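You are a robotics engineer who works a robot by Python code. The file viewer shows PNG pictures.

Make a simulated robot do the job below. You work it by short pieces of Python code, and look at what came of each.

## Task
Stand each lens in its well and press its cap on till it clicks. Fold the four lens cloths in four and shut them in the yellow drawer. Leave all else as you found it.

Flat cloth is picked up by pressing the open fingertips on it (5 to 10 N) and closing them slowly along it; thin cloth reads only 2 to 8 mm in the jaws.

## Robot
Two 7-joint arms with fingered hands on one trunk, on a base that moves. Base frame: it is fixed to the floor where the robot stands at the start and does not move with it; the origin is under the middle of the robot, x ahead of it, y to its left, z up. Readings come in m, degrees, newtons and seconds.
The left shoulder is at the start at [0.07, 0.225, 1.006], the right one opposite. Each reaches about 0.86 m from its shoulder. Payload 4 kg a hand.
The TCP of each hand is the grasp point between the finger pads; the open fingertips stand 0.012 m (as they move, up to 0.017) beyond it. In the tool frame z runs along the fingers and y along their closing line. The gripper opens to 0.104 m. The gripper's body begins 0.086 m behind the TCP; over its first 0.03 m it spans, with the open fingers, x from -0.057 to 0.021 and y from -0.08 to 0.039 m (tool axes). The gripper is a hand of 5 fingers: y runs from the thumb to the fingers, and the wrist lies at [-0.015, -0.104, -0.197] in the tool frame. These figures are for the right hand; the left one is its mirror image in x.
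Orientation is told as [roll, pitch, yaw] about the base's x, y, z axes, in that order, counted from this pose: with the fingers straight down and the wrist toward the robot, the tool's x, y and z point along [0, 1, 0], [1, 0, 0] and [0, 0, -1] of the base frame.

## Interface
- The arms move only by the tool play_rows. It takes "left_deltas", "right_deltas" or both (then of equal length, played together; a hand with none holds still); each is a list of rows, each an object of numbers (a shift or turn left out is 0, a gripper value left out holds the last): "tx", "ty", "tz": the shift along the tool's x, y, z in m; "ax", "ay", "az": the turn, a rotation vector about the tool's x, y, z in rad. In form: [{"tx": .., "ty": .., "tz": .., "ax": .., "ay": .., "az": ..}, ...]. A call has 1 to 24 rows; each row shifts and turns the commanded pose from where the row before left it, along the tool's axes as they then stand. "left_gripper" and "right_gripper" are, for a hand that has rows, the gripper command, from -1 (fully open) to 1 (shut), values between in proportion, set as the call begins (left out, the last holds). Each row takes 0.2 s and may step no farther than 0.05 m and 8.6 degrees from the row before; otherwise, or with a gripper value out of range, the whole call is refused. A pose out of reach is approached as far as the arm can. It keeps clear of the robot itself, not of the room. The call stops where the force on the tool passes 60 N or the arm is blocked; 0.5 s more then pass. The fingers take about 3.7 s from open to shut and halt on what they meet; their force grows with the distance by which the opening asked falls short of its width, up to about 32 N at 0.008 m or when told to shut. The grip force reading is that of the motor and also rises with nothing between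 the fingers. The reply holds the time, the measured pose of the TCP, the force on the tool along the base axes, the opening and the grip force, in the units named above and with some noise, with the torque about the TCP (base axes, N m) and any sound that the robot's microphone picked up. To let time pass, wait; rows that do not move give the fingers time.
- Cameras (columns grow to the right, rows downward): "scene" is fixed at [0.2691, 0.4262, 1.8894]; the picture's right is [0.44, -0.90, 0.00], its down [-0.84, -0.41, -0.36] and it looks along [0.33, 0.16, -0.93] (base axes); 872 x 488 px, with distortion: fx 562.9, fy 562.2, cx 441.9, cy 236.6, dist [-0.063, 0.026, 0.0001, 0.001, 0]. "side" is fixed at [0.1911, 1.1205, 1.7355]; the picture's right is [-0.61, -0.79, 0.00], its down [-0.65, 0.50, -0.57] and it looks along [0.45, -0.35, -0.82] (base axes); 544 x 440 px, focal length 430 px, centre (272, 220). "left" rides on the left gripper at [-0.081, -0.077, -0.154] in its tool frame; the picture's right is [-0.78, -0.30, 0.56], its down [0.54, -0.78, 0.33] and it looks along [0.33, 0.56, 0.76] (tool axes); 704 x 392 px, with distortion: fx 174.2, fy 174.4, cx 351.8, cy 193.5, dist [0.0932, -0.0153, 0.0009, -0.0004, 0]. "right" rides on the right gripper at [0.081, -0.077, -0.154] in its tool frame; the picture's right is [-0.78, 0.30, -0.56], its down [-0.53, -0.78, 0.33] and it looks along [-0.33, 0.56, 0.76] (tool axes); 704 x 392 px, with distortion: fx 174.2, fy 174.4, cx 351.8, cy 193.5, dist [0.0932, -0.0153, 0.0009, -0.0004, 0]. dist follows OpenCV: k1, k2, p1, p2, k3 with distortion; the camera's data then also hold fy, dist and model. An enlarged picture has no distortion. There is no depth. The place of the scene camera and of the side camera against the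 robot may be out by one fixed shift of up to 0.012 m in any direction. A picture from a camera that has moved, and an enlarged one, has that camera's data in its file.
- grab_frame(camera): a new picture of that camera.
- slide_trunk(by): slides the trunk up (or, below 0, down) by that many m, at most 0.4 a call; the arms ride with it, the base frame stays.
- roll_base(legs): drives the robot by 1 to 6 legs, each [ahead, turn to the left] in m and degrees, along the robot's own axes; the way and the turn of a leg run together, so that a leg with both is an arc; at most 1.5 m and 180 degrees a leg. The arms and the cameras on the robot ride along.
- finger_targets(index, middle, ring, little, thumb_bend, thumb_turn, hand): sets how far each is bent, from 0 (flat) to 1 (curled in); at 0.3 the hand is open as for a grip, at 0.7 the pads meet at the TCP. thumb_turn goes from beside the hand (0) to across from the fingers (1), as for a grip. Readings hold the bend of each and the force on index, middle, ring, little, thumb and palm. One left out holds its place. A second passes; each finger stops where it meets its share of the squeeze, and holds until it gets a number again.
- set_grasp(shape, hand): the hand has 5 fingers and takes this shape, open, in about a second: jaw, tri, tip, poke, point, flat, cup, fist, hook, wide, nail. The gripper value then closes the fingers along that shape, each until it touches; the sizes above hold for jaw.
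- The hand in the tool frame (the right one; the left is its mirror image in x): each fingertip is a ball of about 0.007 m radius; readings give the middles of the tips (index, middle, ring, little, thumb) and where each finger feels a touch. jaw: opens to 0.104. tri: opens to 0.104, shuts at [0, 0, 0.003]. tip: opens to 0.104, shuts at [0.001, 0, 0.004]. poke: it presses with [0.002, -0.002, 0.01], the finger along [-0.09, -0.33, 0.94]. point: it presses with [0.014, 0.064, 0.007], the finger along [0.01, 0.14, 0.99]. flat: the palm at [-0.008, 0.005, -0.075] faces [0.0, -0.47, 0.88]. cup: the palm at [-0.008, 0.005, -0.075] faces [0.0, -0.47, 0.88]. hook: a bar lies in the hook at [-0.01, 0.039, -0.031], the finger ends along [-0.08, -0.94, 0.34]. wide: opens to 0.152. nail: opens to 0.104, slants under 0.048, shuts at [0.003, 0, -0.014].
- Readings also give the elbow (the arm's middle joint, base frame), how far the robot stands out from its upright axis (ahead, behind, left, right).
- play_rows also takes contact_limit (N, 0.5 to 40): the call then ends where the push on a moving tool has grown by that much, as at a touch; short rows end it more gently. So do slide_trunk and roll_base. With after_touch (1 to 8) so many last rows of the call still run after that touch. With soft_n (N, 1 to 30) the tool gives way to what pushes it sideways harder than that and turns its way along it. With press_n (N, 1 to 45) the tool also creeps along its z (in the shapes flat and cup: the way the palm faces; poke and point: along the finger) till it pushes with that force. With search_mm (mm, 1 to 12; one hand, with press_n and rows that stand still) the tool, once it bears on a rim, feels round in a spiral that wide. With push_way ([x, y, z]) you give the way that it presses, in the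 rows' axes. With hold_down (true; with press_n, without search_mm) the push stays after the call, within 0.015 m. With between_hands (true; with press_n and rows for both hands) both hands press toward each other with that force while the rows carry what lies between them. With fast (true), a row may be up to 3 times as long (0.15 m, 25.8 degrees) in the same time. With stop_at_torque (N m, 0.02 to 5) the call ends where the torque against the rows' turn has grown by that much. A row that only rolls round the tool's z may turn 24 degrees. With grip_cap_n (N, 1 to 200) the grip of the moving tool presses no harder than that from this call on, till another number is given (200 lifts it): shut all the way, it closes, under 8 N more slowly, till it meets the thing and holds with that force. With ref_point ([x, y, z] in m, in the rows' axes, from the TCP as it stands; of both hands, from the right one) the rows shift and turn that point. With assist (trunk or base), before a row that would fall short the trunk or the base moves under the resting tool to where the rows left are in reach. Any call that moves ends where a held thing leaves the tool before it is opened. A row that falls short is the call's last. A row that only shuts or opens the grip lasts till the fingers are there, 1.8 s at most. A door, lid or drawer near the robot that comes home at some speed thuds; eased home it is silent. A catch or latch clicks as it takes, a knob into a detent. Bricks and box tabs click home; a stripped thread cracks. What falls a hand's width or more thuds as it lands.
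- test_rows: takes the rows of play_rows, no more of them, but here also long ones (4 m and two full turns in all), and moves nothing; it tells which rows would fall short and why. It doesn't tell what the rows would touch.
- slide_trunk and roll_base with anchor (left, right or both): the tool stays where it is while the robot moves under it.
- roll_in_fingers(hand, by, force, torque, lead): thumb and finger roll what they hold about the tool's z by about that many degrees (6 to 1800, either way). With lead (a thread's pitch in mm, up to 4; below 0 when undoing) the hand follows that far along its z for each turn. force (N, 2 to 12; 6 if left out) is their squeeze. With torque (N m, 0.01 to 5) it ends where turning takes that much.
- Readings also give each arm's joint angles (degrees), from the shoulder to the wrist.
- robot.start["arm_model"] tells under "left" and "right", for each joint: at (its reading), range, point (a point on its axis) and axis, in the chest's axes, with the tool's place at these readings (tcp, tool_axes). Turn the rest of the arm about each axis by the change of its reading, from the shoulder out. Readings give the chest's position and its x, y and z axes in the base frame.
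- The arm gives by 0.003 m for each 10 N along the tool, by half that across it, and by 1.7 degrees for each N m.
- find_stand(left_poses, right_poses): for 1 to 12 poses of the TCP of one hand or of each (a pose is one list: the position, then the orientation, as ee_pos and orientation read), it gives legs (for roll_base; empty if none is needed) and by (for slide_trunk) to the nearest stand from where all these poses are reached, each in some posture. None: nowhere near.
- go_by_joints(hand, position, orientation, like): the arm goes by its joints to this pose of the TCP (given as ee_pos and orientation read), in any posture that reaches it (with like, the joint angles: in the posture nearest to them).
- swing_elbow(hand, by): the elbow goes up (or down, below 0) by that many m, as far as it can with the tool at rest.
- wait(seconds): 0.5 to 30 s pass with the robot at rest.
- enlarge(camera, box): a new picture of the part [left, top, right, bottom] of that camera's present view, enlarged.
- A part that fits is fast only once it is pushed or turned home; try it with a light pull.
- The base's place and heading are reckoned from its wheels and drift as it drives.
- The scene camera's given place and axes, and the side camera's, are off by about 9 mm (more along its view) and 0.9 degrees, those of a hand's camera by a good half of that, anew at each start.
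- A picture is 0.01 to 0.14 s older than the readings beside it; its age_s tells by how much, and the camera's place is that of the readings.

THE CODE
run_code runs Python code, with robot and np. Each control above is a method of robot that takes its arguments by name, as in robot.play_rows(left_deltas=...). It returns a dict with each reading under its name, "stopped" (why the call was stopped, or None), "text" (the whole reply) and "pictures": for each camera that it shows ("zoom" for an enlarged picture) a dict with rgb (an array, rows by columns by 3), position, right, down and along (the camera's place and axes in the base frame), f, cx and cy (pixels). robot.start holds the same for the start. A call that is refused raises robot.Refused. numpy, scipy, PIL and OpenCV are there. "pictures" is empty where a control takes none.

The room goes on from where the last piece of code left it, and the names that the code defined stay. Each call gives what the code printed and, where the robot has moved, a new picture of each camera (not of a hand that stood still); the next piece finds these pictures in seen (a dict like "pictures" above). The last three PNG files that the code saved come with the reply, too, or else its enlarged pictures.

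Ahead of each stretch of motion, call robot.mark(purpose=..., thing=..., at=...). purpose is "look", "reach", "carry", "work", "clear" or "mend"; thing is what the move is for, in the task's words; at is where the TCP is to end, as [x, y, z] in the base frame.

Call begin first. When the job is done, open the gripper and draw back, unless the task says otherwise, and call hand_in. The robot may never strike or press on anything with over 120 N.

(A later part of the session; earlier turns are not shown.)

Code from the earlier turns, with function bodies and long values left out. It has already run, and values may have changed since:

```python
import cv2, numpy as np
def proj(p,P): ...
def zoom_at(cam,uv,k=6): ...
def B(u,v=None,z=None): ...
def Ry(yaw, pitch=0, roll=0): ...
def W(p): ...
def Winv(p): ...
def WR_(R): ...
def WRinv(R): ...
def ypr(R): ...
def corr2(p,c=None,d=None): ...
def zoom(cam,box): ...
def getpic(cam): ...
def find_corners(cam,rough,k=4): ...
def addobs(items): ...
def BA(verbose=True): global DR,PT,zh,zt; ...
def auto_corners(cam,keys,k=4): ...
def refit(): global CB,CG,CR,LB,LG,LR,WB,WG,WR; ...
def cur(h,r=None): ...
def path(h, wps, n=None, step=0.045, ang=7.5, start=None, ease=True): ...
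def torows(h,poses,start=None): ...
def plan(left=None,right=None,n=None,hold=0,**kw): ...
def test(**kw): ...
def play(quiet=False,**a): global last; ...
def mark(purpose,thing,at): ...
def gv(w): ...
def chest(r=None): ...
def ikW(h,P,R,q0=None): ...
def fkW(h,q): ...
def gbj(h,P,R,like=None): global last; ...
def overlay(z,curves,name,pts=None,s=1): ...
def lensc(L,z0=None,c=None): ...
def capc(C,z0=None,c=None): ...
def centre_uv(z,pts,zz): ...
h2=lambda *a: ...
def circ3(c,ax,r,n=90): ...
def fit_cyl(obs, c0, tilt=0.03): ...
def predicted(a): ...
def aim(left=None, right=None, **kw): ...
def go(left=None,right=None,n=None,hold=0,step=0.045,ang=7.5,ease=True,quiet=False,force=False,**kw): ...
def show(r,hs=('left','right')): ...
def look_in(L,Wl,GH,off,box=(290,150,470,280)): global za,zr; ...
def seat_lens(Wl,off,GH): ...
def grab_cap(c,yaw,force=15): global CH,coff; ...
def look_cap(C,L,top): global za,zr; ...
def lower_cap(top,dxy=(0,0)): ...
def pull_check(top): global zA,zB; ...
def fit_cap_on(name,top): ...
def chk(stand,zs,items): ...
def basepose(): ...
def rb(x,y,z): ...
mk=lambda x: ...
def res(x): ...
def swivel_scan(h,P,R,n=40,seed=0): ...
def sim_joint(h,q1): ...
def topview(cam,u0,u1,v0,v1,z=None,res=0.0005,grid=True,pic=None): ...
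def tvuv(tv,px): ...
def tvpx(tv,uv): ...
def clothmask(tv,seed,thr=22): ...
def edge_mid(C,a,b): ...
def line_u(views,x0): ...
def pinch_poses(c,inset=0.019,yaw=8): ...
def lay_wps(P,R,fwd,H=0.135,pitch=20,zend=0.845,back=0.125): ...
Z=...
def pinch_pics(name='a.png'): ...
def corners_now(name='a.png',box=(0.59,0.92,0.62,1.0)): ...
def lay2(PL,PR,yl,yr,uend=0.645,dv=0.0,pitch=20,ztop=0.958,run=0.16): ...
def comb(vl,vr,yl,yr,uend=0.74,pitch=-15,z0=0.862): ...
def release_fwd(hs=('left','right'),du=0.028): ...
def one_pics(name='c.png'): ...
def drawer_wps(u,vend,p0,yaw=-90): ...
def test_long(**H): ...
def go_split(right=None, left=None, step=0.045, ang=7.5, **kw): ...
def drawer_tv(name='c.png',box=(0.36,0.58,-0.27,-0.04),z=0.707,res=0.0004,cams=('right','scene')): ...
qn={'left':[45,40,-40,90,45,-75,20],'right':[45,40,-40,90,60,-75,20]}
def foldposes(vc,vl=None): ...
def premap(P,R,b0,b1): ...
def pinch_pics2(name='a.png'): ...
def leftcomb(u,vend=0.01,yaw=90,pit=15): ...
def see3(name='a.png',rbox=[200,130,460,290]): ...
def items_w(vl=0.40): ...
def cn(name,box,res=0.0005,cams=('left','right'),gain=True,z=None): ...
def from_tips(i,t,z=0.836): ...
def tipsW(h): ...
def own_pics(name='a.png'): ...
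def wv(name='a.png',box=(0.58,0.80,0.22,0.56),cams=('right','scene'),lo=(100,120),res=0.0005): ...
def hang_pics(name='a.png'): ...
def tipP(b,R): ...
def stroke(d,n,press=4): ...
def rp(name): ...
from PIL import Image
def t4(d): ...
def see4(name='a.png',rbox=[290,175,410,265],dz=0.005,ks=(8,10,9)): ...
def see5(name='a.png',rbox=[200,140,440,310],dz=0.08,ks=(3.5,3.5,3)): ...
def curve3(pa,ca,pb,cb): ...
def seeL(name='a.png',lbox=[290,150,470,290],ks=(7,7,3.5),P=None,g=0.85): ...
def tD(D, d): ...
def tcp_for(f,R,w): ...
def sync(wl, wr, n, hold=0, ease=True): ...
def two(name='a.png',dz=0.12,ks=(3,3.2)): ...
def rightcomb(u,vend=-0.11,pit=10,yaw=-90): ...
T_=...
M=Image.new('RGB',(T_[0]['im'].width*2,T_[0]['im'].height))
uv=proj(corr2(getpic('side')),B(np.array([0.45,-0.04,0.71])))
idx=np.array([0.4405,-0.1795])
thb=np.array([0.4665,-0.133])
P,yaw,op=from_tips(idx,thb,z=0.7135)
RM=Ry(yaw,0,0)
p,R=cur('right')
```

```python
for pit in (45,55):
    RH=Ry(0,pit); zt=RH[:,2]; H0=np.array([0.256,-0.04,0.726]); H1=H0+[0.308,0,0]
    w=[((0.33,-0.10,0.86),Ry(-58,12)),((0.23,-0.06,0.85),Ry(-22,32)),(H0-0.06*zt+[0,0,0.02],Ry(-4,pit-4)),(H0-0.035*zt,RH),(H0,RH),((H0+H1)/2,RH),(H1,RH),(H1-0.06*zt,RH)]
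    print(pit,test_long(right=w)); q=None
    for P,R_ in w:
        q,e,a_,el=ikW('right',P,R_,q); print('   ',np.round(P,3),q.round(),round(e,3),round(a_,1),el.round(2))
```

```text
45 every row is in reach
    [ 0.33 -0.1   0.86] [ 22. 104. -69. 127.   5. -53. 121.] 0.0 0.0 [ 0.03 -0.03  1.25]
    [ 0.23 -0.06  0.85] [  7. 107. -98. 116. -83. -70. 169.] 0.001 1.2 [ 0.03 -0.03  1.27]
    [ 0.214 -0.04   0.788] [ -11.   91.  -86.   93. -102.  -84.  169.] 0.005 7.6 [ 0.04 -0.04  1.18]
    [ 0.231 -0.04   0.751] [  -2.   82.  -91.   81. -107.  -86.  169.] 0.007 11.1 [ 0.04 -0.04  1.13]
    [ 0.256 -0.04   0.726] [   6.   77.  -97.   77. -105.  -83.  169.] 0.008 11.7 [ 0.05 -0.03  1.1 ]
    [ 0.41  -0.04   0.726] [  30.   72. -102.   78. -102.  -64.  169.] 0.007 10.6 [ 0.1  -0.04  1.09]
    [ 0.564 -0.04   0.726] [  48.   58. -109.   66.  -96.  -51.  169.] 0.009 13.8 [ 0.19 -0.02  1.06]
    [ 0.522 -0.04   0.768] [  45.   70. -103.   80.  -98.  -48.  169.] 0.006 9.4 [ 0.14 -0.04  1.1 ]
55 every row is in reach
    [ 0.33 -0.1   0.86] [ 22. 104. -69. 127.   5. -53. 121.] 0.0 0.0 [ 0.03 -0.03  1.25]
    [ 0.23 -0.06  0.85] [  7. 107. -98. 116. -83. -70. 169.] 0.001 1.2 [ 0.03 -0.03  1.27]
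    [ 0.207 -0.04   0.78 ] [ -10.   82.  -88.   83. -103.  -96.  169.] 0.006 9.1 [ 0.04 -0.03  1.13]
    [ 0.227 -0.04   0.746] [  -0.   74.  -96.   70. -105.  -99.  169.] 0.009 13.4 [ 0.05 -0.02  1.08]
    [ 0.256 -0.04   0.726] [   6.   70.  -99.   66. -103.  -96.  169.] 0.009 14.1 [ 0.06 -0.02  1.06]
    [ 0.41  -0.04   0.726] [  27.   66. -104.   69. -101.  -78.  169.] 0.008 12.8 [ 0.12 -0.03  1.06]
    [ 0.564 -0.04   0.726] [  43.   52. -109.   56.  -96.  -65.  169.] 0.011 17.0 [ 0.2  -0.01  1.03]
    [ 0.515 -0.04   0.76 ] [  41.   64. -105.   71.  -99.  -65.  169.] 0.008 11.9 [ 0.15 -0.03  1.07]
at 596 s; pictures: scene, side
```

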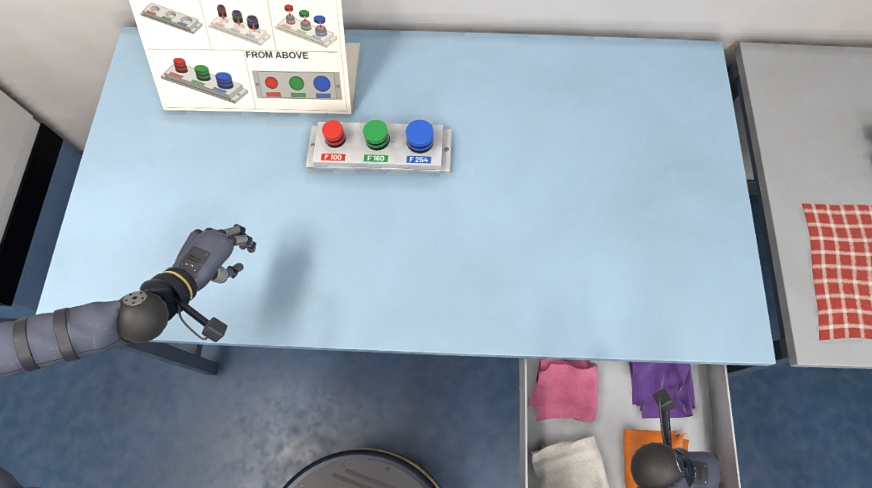

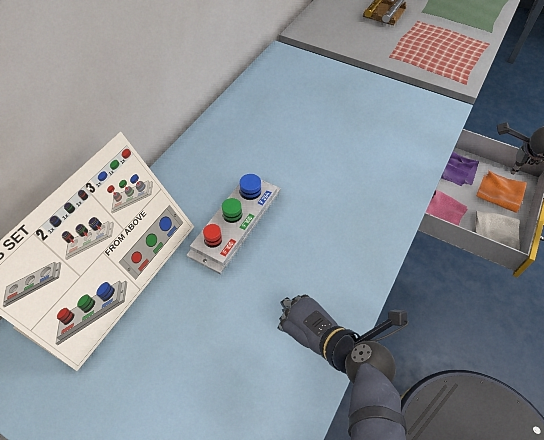

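```python
H0=np.array([0.256,-0.04,0.726]); H1=H0+[0.308,0,0]
for pit,yaw in ((45,0),(45,-15),(50,-20),(35,0)):
    RH=Ry(yaw,pit); print(pit,yaw)
    for P in (H0-0.05*RH[:,2],H0,(H0+H1)/2,H1):
        q,e,a_,el=ikW('right',P,RH,qn['right']); print('   ',np.round(P,3),q.round(),round(e,3),round(a_,1),el.round(2))
RH=Ry(0,45); zt=RH[:,2]
w=[((0.36,-0.11,0.85),Ry(-50,0)),((0.29,-0.08,0.85),Ry(-12,10)),((0.225,-0.05,0.82),Ry(0,32)),(H0-0.04*zt,RH)]
q=None
for P,R_ in path('right',w):
    q,e,a_,el=ikW('right',P,R_,q); print('   ',np.round(P,3),q.round(),round(e,3),round(a_,1),el.round(2))
a=plan(right=w); print(len(a['right_deltas'])); r=robot.test_rows(**a); print(r['text']); print(r.keys())
```

```text
45 0
    [ 0.221 -0.04   0.761] [ 126.  144. -144.   83.  -17.   58.   52.] 0.054 5.9 [-0.11  0.14  1.03]
    [ 0.256 -0.04   0.726] [-47.  36.  21.  76. -11.  55.  46.] 0.0 0.0 [-0.09  0.13  1.  ]
    [ 0.41  -0.04   0.726] [-25.  58. -17.  78.  32.  41.  20.] 0.0 0.0 [0.   0.03 1.02]
    [ 0.564 -0.04   0.726] [ 16.  55. -53.  65.  46.  34.  15.] 0.0 0.0 [0.13 0.01 1.  ]
45 -15
    [ 0.222 -0.031  0.761] [-16.  83. -80.  93. -93. -88. 169.] 0.0 0.6 [ 0.03 -0.03  1.13]
    [ 0.256 -0.04   0.726] [-43.  16.  36.  86. -32.  45.  58.] 0.0 0.0 [-0.08  0.23  0.95]
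    [ 0.41  -0.04   0.726] [-30.  29.  14.  88. -10.  23.  41.] 0.0 0.0 [-0.03  0.15  0.94]
    [ 0.564 -0.04   0.726] [-4. 30. -3. 75.  1. 12. 30.] 0.0 0.0 [0.09 0.12 0.91]
50 -20
    [ 0.22  -0.027  0.758] [-43.   4.  47.  92. -39.  52.  62.] 0.0 0.0 [-0.08  0.3   0.94]
    [ 0.256 -0.04   0.726] [-39.  10.  39.  85. -31.  48.  54.] 0.0 0.0 [-0.07  0.26  0.93]
    [ 0.41  -0.04   0.726] [-27.  18.  20.  86. -19.  27.  42.] 0.0 0.0 [-0.01  0.2   0.91]
    [ 0.564 -0.04   0.726] [ -4.  19.   7.  74. -13.  17.  32.] 0.0 0.0 [0.1  0.17 0.88]
35 0
    [ 0.227 -0.04   0.767] [ 120.  144. -144.   92.  -23.   46.   61.] 0.022 2.4 [-0.13  0.14  1.05]
    [ 0.256 -0.04   0.726] [  11.   84. -100.   85. -105.  -70.  169.] 0.007 10.1 [ 0.05 -0.04  1.14]
    [ 0.41  -0.04   0.726] [-28.  64. -17.  86.  37.  28.  19.] 0.0 0.0 [0.   0.01 1.05]
    [ 0.564 -0.04   0.726] [ 22.  60. -61.  72.  54.  22.  12.] 0.0 0.0 [ 0.13 -0.01  1.03]
    [ 0.408 -0.12   0.814] [ 24.  74. -45. 104.  34. -83. 107.] 0.0 0.0 [ 0.1  -0.04  1.1 ]
    [ 0.402 -0.119  0.824] [ 22.  79. -46. 107.  36. -77. 103.] 0.0 0.0 [ 0.09 -0.05  1.13]
    [ 0.394 -0.118  0.832] [ 20.  84. -46. 109.  37. -71. 100.] 0.0 0.0 [ 0.07 -0.05  1.15]
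    [ 0.386 -0.116  0.84 ] [ 18.  89. -46. 112.  38. -63.  97.] 0.0 0.0 [ 0.06 -0.05  1.18]
    [ 0.377 -0.114  0.845] [ 17.  94. -49. 114.  37. -55.  94.] 0.0 0.0 [ 0.05 -0.05  1.2 ]
    [ 0.368 -0.112  0.849] [ 18.  99. -53. 115.  35. -46.  92.] 0.0 0.0 [ 0.05 -0.04  1.23]
    [ 0.358 -0.109  0.85 ] [ 20. 102. -59. 116.  32. -38.  91.] 0.0 0.0 [ 0.04 -0.04  1.25]
    [ 0.348 -0.106  0.85 ] [ 23. 105. -65. 116.  26. -30.  90.] 0.0 0.0 [ 0.03 -0.03  1.26]
    [ 0.337 -0.102  0.85 ] [ 28. 107. -73. 117.  19. -22.  90.] 0.0 0.0 [ 0.02 -0.03  1.26]
    [ 0.325 -0.096  0.85 ] [ 36. 108. -82. 116.  10. -15.  91.] 0.0 0.0 [ 0.   -0.02  1.26]
    [ 0.312 -0.09   0.85 ] [ 48. 111. -94. 116.   1.  -8.  90.] 0.0 0.0 [-0.02 -0.01  1.26]
    [ 0.295 -0.082  0.85 ] [  61.  114. -107.  115.   -1.    1.   82.] 0.0 0.0 [-0.05  0.01  1.24]
    [ 0.271 -0.073  0.847] [  71.  119. -117.  113.   10.   11.   62.] 0.0 0.0 [-0.08  0.03  1.23]
    [ 0.248 -0.064  0.84 ] [  67.  119. -122.  109.   35.   25.   32.] 0.0 0.0 [-0.08  0.03  1.24]
    [ 0.23  -0.056  0.83 ] [  26.  108. -107.  104.   66.   55.    6.] 0.0 0.0 [ 0.01 -0.02  1.26]
    [ 0.225 -0.048  0.814] [  0. 100. -92.  98.  73.  73.   1.] 0.0 0.0 [ 0.04 -0.04  1.23]
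    [ 0.226 -0.042  0.776] [-11.  88. -83.  88.  73.  82.  -0.] 0.0 0.0 [ 0.04 -0.04  1.16]
    [ 0.228 -0.04   0.754] [-16.  82. -76.  81.  71.  84.   1.] 0.0 0.0 [ 0.03 -0.03  1.13]
18
every row is in reach
right fingertips at the last pose, as now bent (base frame): [[0.226, 0.049, 0.762], [0.183, 0.023, 0.785], [0.182, 0.004, 0.788], [0.181, -0.008, 0.792], [0.205, 0.041, 0.741]]
dict_keys(['stopped', 'text', 'every row is in reach', 'right fingertips at the last pose, as now bent (base frame)', 'pictures'])
at 596 s; pictures: scene, side
```

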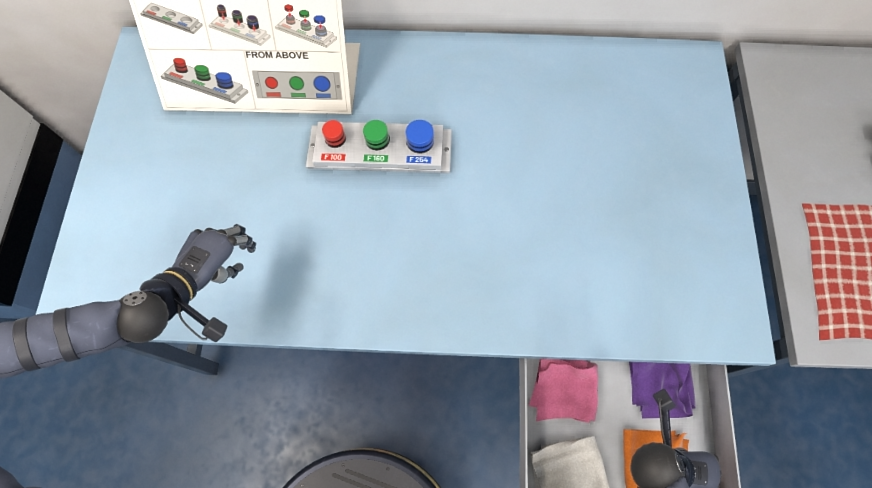

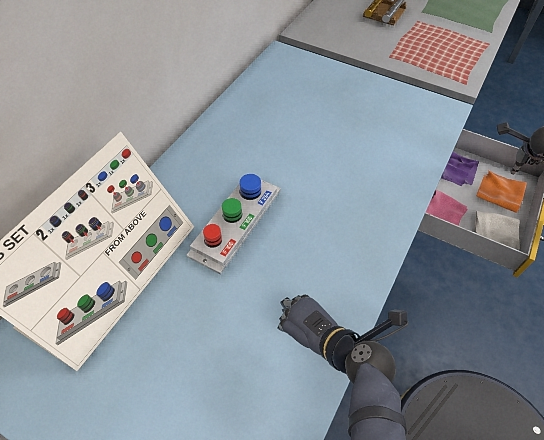

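```python
RH=Ry(0,45); zt=RH[:,2]
mark('reach','yellow drawer',H0)
last=robot.set_grasp(shape='jaw',hand='right')
w=[((0.36,-0.11,0.85),Ry(-50,0)),((0.29,-0.08,0.855),Ry(-12,10)),((0.22,-0.055,0.825),Ry(0,32)),(H0-0.045*zt+[0,-0.005,0],RH)]
go(right=w,right_gripper=gv(0.036),grip_cap_n=20,hold=1)
print(tipsW('right').round(4))
cn('a.png',(0.20,0.36,-0.16,0.08),res=0.0004,cams=('right','side'),z=0.726)
Image.fromarray(zoom('right',[200,110,460,310])['rgb']).save('b.png')
```

```text
t 602.6 stopped None
  right pos [ 0.2248 -0.0455  0.758 ] ypr [ 0.3 45.3 -0. ] F [0.9, 0.4, -2.3] w 0.0363 g 0.1 [0.1, 0.0, 0.0, 0.1, 0.0, 0.0] elb [-0.04  0.23  0.92] q [ -31.   13.   58.   80.  120.  -77. -103.]
[[ 0.2448 -0.0397  0.7732]
 [ 0.2448 -0.0567  0.7731]
 [ 0.2434 -0.0714  0.7745]
 [ 0.2367 -0.0887  0.7868]
 [ 0.2093 -0.0455  0.7373]]
at 603 s; pictures: scene, right, side, a.png, b.png
```

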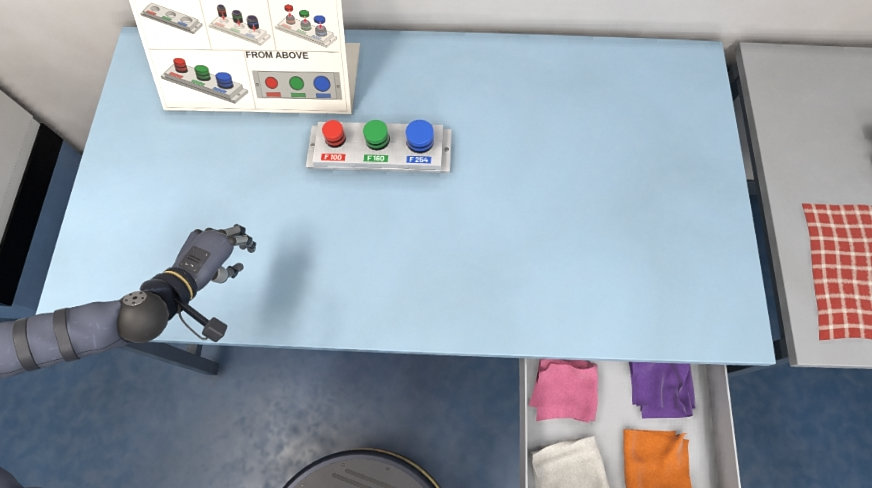

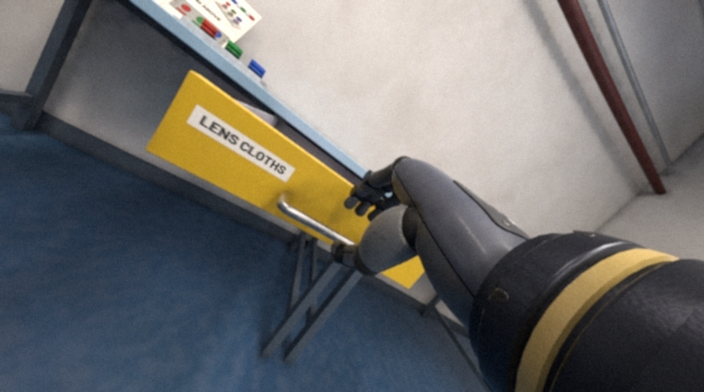

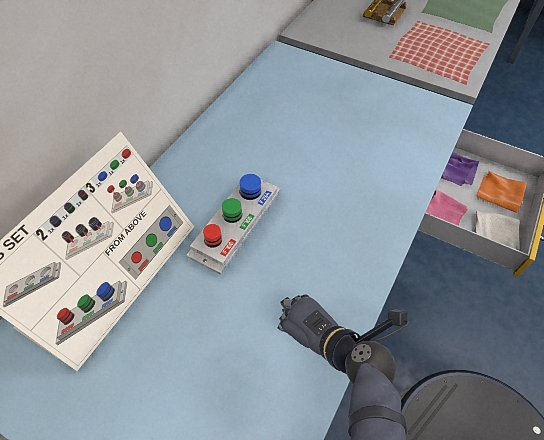

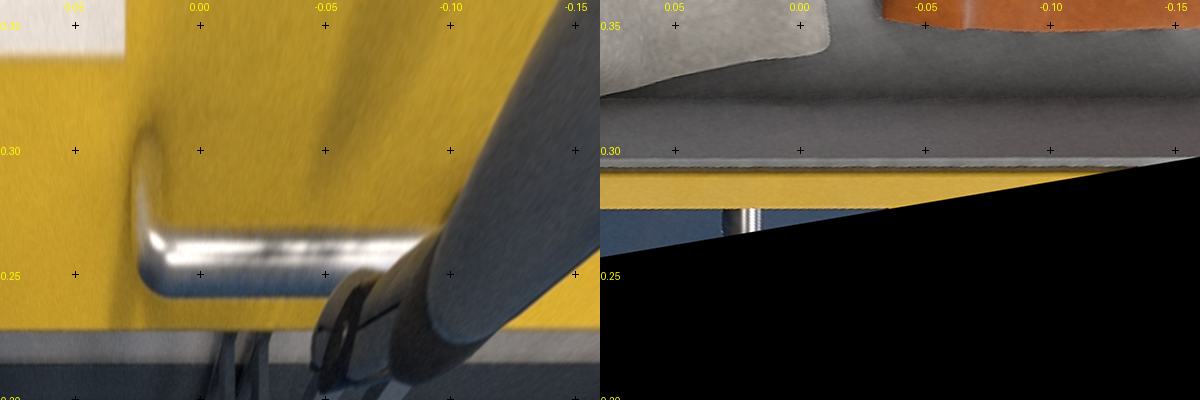

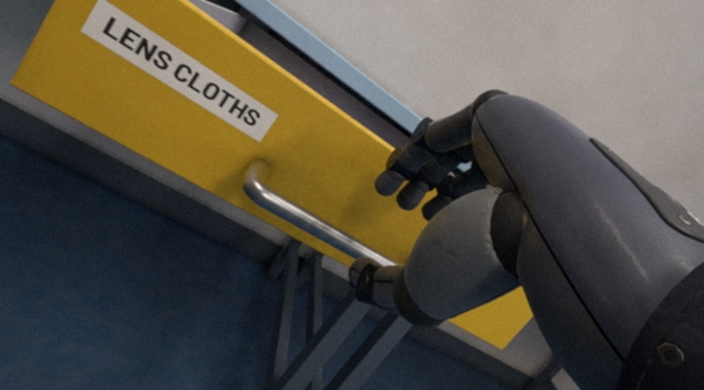

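```python
H0=np.array([0.2555,-0.04,0.726]); H1=H0+[0.312,0,0]
w=[(H0,RH),(H0+[0.1,0,0],RH),(H0+[0.2,0,0],RH),(H1,RH),(H1-0.06*zt,RH)]
t=test_long(right=w); print(t); q=None
for P,R_ in w:
    q,e,a_,el=ikW('right',P,R_,q); print('   ',np.round(P,3),q.round(),round(e,3),round(a_,1),el.round(2))
if t.startswith('every'):
    mark('reach','yellow drawer',H0)
    go(right=[(H0,RH)],step=0.015,quiet=True)
    play(right_deltas=Z,right_gripper=1.0,grip_cap_n=15)
    Image.fromarray(zoom('right',[250,140,450,300])['rgb']).save('b.png')
```

```text
every row is in reach
    [ 0.256 -0.04   0.726] [ -21.    9.   63.   76.  107.  -82. -104.] 0.0 0.0 [0.02 0.24 0.89]
    [ 0.356 -0.04   0.726] [ -13.    8.   54.   79.  101.  -72. -100.] 0.0 0.0 [0.06 0.23 0.87]
    [ 0.456 -0.04   0.726] [ -5.   9.  45.  76.  96. -62. -98.] 0.0 0.0 [0.11 0.21 0.87]
    [ 0.568 -0.04   0.726] [  9.  10.  36.  65.  92. -54. -99.] 0.0 0.0 [0.18 0.19 0.88]
    [ 0.525 -0.04   0.768] [ -0.  12.  36.  80.  92. -53. -88.] 0.0 0.0 [0.13 0.19 0.87]
t 605.8 stopped None
  right pos [ 0.257  -0.0398  0.7259] ypr [ 0.1 44.6 -0.2] F [1.7, 2.1, -0.4] w 0.0077 g 14.6 [7.6, 4.4, 3.2, 0.0, 12.7, 0.1] elb [-0.01  0.23  0.9 ] q [ -27.   12.   55.   77.  116.  -75. -106.]
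at 606 s; pictures: scene, right, side, b.png
```

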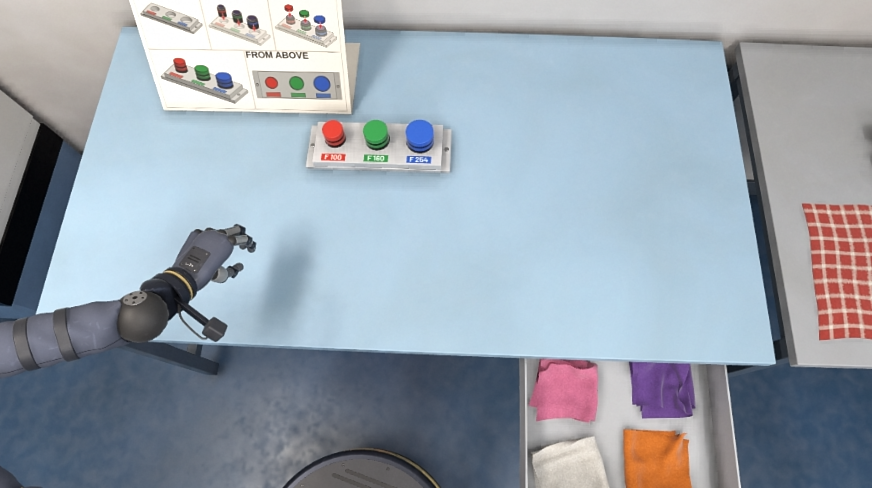

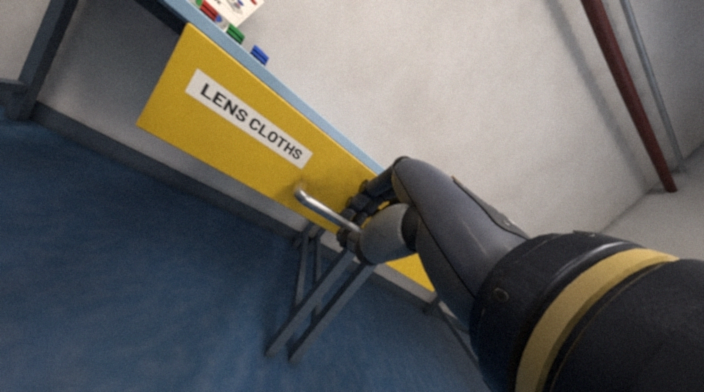

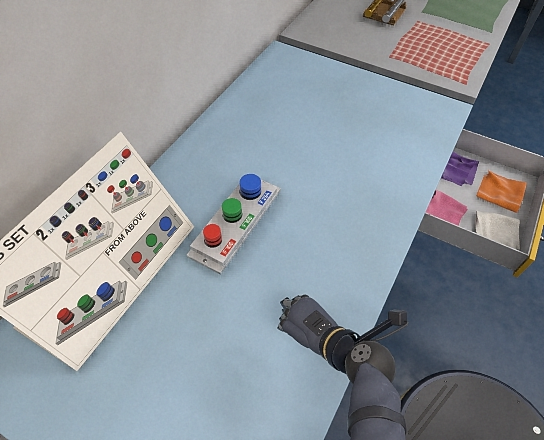

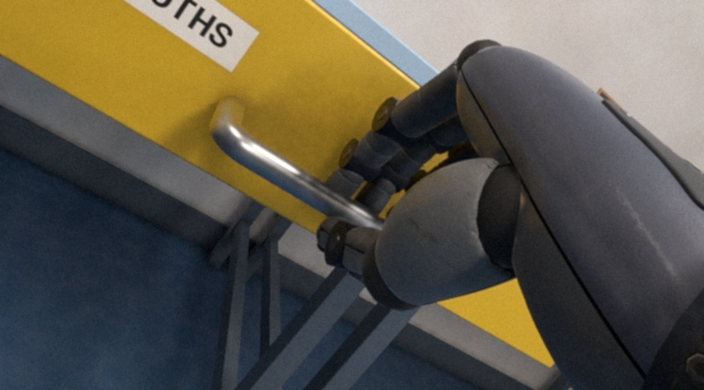

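```python
p,R=cur('right')
mark('work','yellow drawer',(0.565,-0.04,0.726))
go(right=[((0.540,-0.04,0.726),Ry(0,47))],n=16)
if last['stopped'] is None:
    p,R=cur('right'); d=R.T@np.array([0.004,0,0])
    play(right_deltas=[{'tx':float(d[0]),'ty':float(d[1]),'tz':float(d[2])}]*9,contact_limit=9)
    print([l for l in last['text'].split('\n') if 'sound' in l or 'stopped' in l or 'heard' in l])
Image.fromarray(zoom('right',[150,40,500,300])['rgb']).save('b.png')
```

```text
t 609.4 stopped None
  right pos [ 0.5399 -0.0398  0.7229] ypr [ 0.1 46.8  0.1] F [-1.8, 2.6, -2.0] w 0.0056 g 15.3 [3.1, 0.9, 1.6, 3.5, 12.6, 0.0] elb [0.15 0.18 0.87] q [   4.   13.   33.   66.  101.  -53. -102.]
t 612.1 stopped stopped in row 9 (right hand): the force on the tool changed by as much as was asked; the commanded pose now lies on the row's line, as far along as the tool got
  right pos [ 0.5713 -0.04    0.7221] ypr [ 0.5 46.8 -0.6] F [-3.5, 0.9, -0.5] w 0.0053 g 15.2 [1.1, 0.9, 1.5, 6.1, 12.2, 0.1] elb [0.17 0.18 0.88] q [   8.   12.   32.   62.  100.  -52. -104.]
  | heard: click
  | stopped in row 9 (right hand): the force on the tool changed by as much as was asked; the commanded pose now lies on the row's line, as far along as the tool got
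['heard: click', "stopped in row 9 (right hand): the force on the tool changed by as much as was asked; the commanded pose now lies on the row's line, as far along as the tool got"]
at 612 s; pictures: scene, right, side, b.png
```

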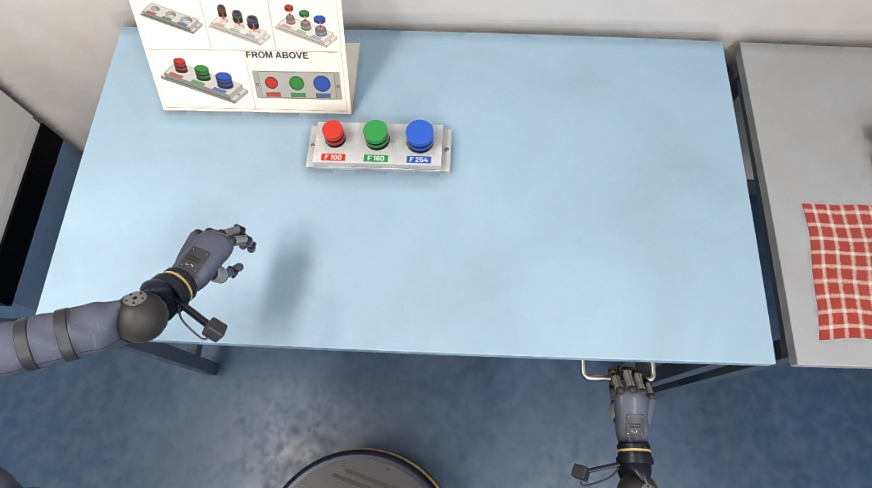

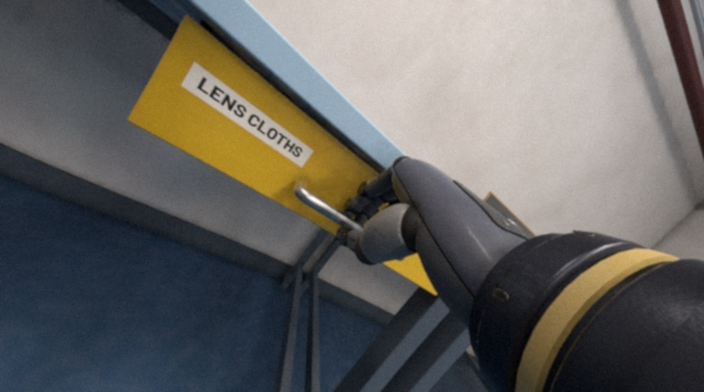

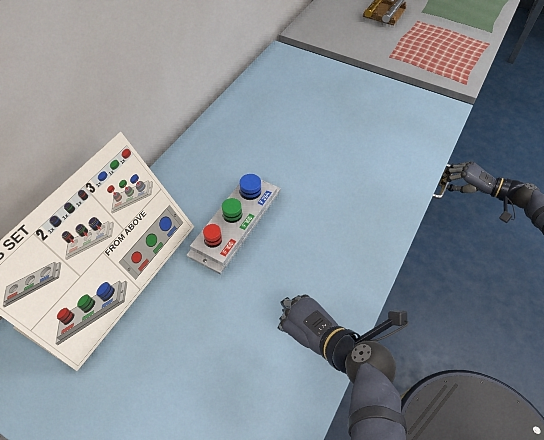

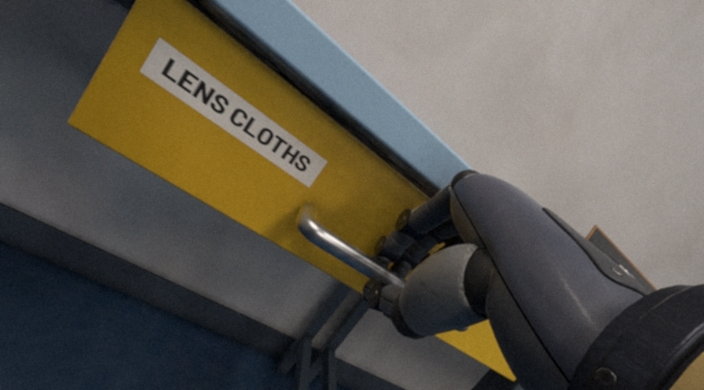

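```python
p,R=cur('right')
mark('clear','yellow drawer',(0.45,-0.04,0.82))
play(right_deltas=Z,right_gripper=gv(0.028),quiet=True)
go(right=[(p-0.05*R[:,2]+[-0.004,0,0],R)],step=0.02,quiet=True)
pl,Rl=cur('left')
go(right=[((0.45,-0.04,0.82),Ry(0,45))],left=[(pl+[-0.02,0,0.03],Rl)],n=6,hold=4,right_gripper=-1.0,left_gripper=-1.0)
# check the drawer against the start picture, and the lenses
s0=robot.start['pictures']['scene']['rgb']; s1=getpic('scene')['rgb']
M=Image.new('RGB',(1400,800))
for i,s in enumerate((s0,s1)): M.paste(Image.fromarray(s).crop((540,330,700,420)).resize((700,394),Image.BICUBIC),(700*i,0))
uv=proj(corr2(getpic('side')),B(np.array([1.0,0.45,0.86]))); M.paste(Image.fromarray(zoom_at('side',uv,4)['rgb']).crop((0,20,544,420)),(0,400))
uv=proj(corr2(getpic('left')),B(np.array([1.0,0.45,0.86]))); M.paste(Image.fromarray(zoom_at('left',uv,4.5)['rgb']),(696,400))
M.save('a.png')
Image.fromarray(np.concatenate([s0,s1],0)).save('b.png')
```

```text
t 617.6 stopped None
  left pos [0.6994 0.6597 0.9703] ypr [-20.2  17.9  -0.1] F [-0.5, -1.2, -2.3] w 0.1035 g 0.1 [0.1, 0.1, 0.1, 0.1, 0.0, 0.1] elb [0.42 1.   1.2 ] q [ 106.   83. -122.  133.   27.  -48.   74.]
  right pos [ 0.4503 -0.0401  0.8203] ypr [-0.3 44.9  0.4] F [0.7, 0.1, -0.2] w 0.0992 g 0.1 [0.0, 0.1, 0.1, 0.0, 0.0, 0.0] elb [0.05 0.19 0.88] q [-14.  16.  39.  95.  98. -53. -79.]
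at 618 s; pictures: scene, right, left, side, a.png, b.png
```

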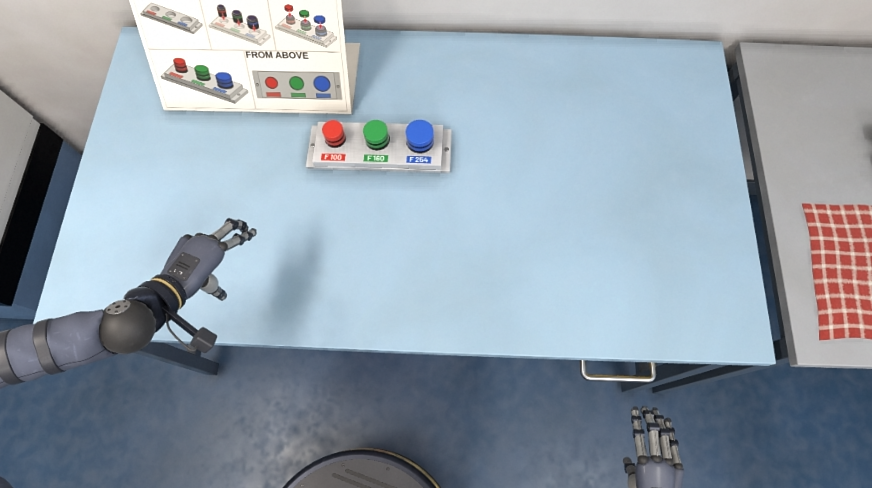

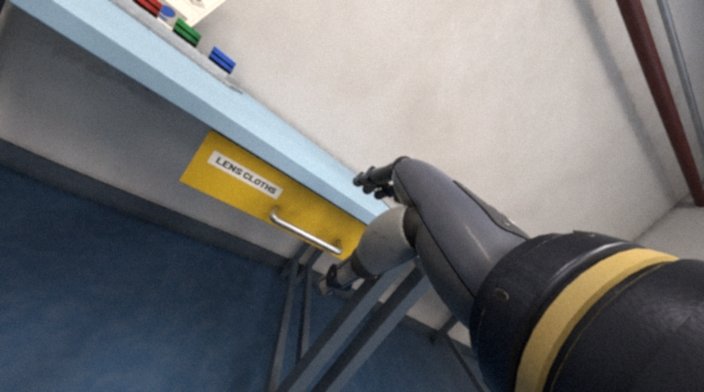

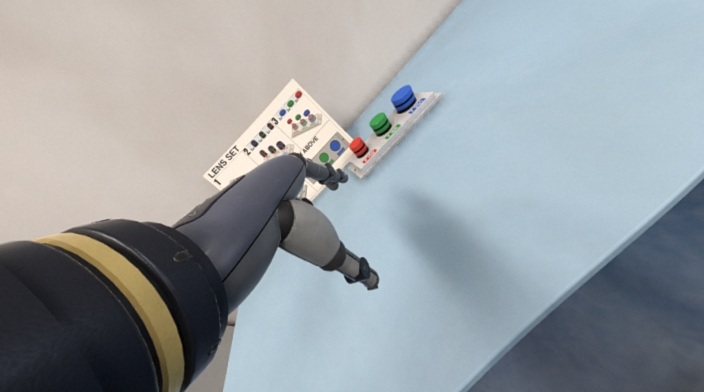

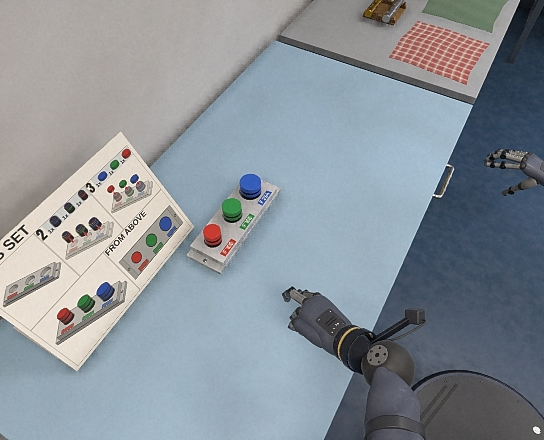

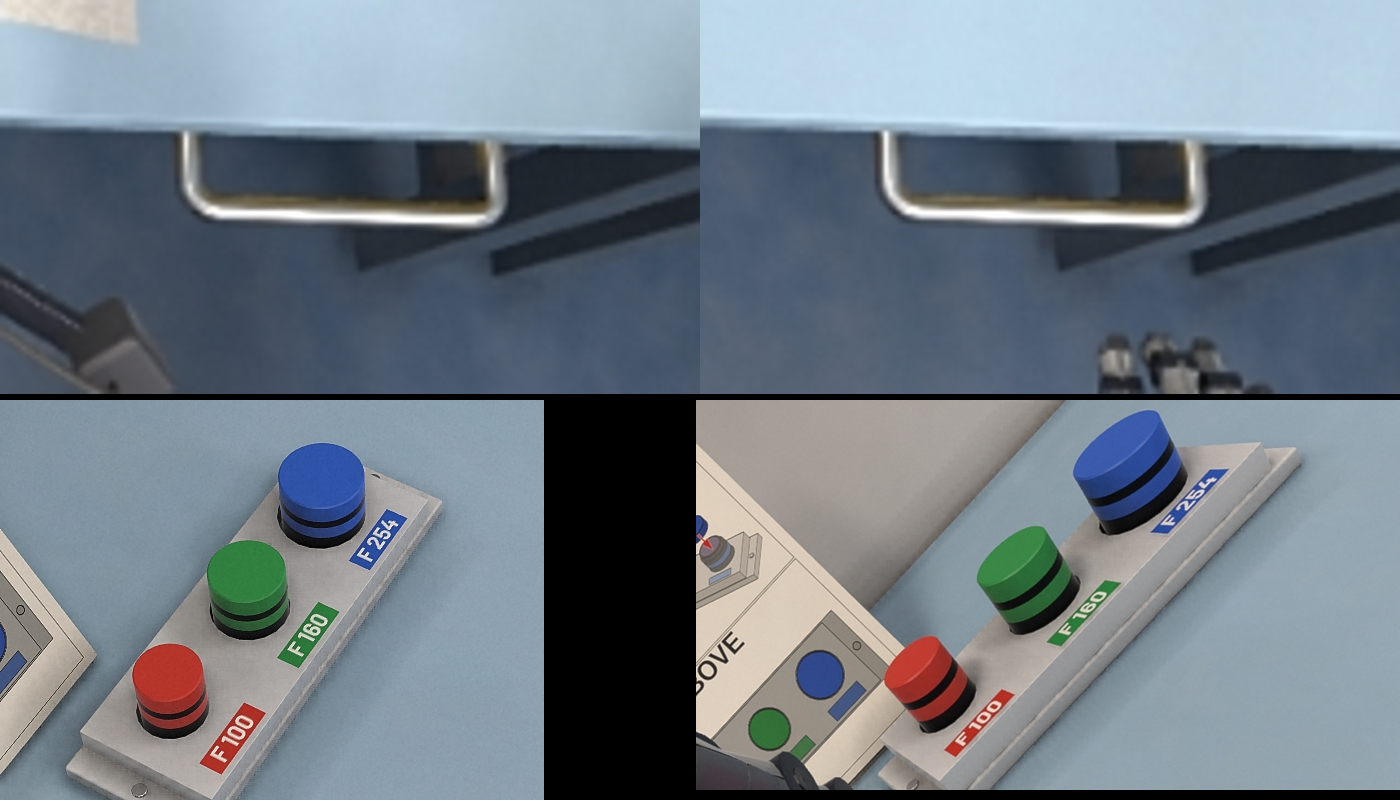

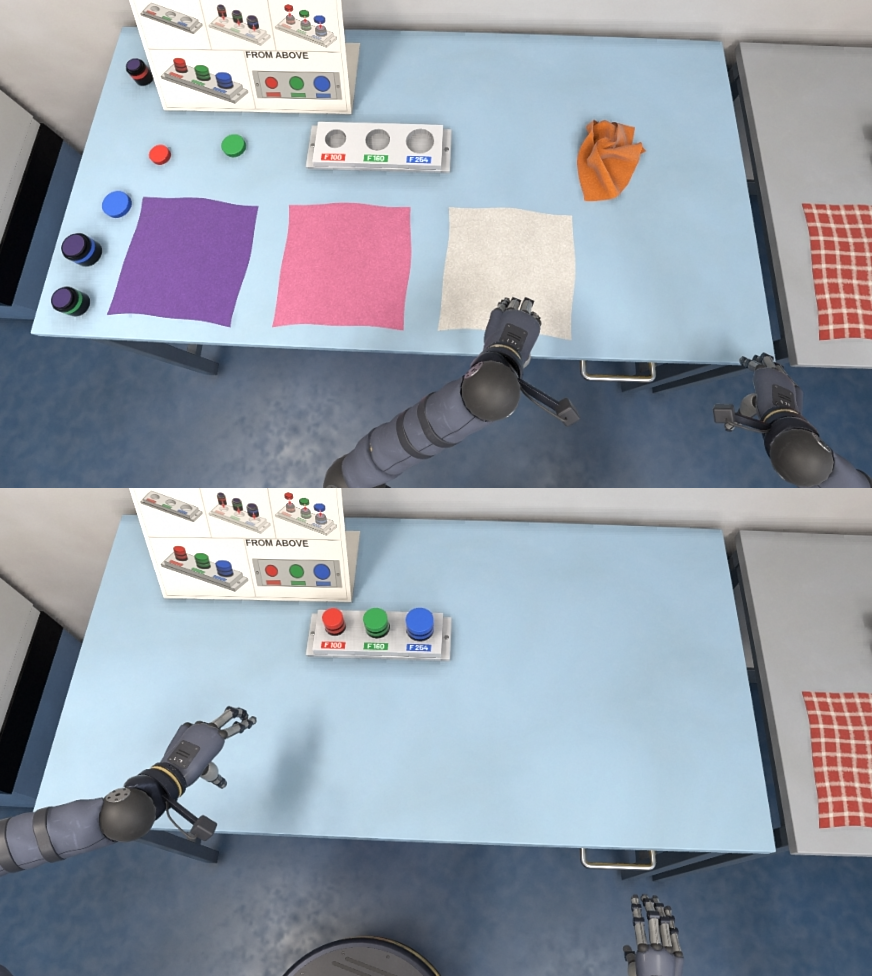

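Request:
hand_in()

```text
Handed in.
```

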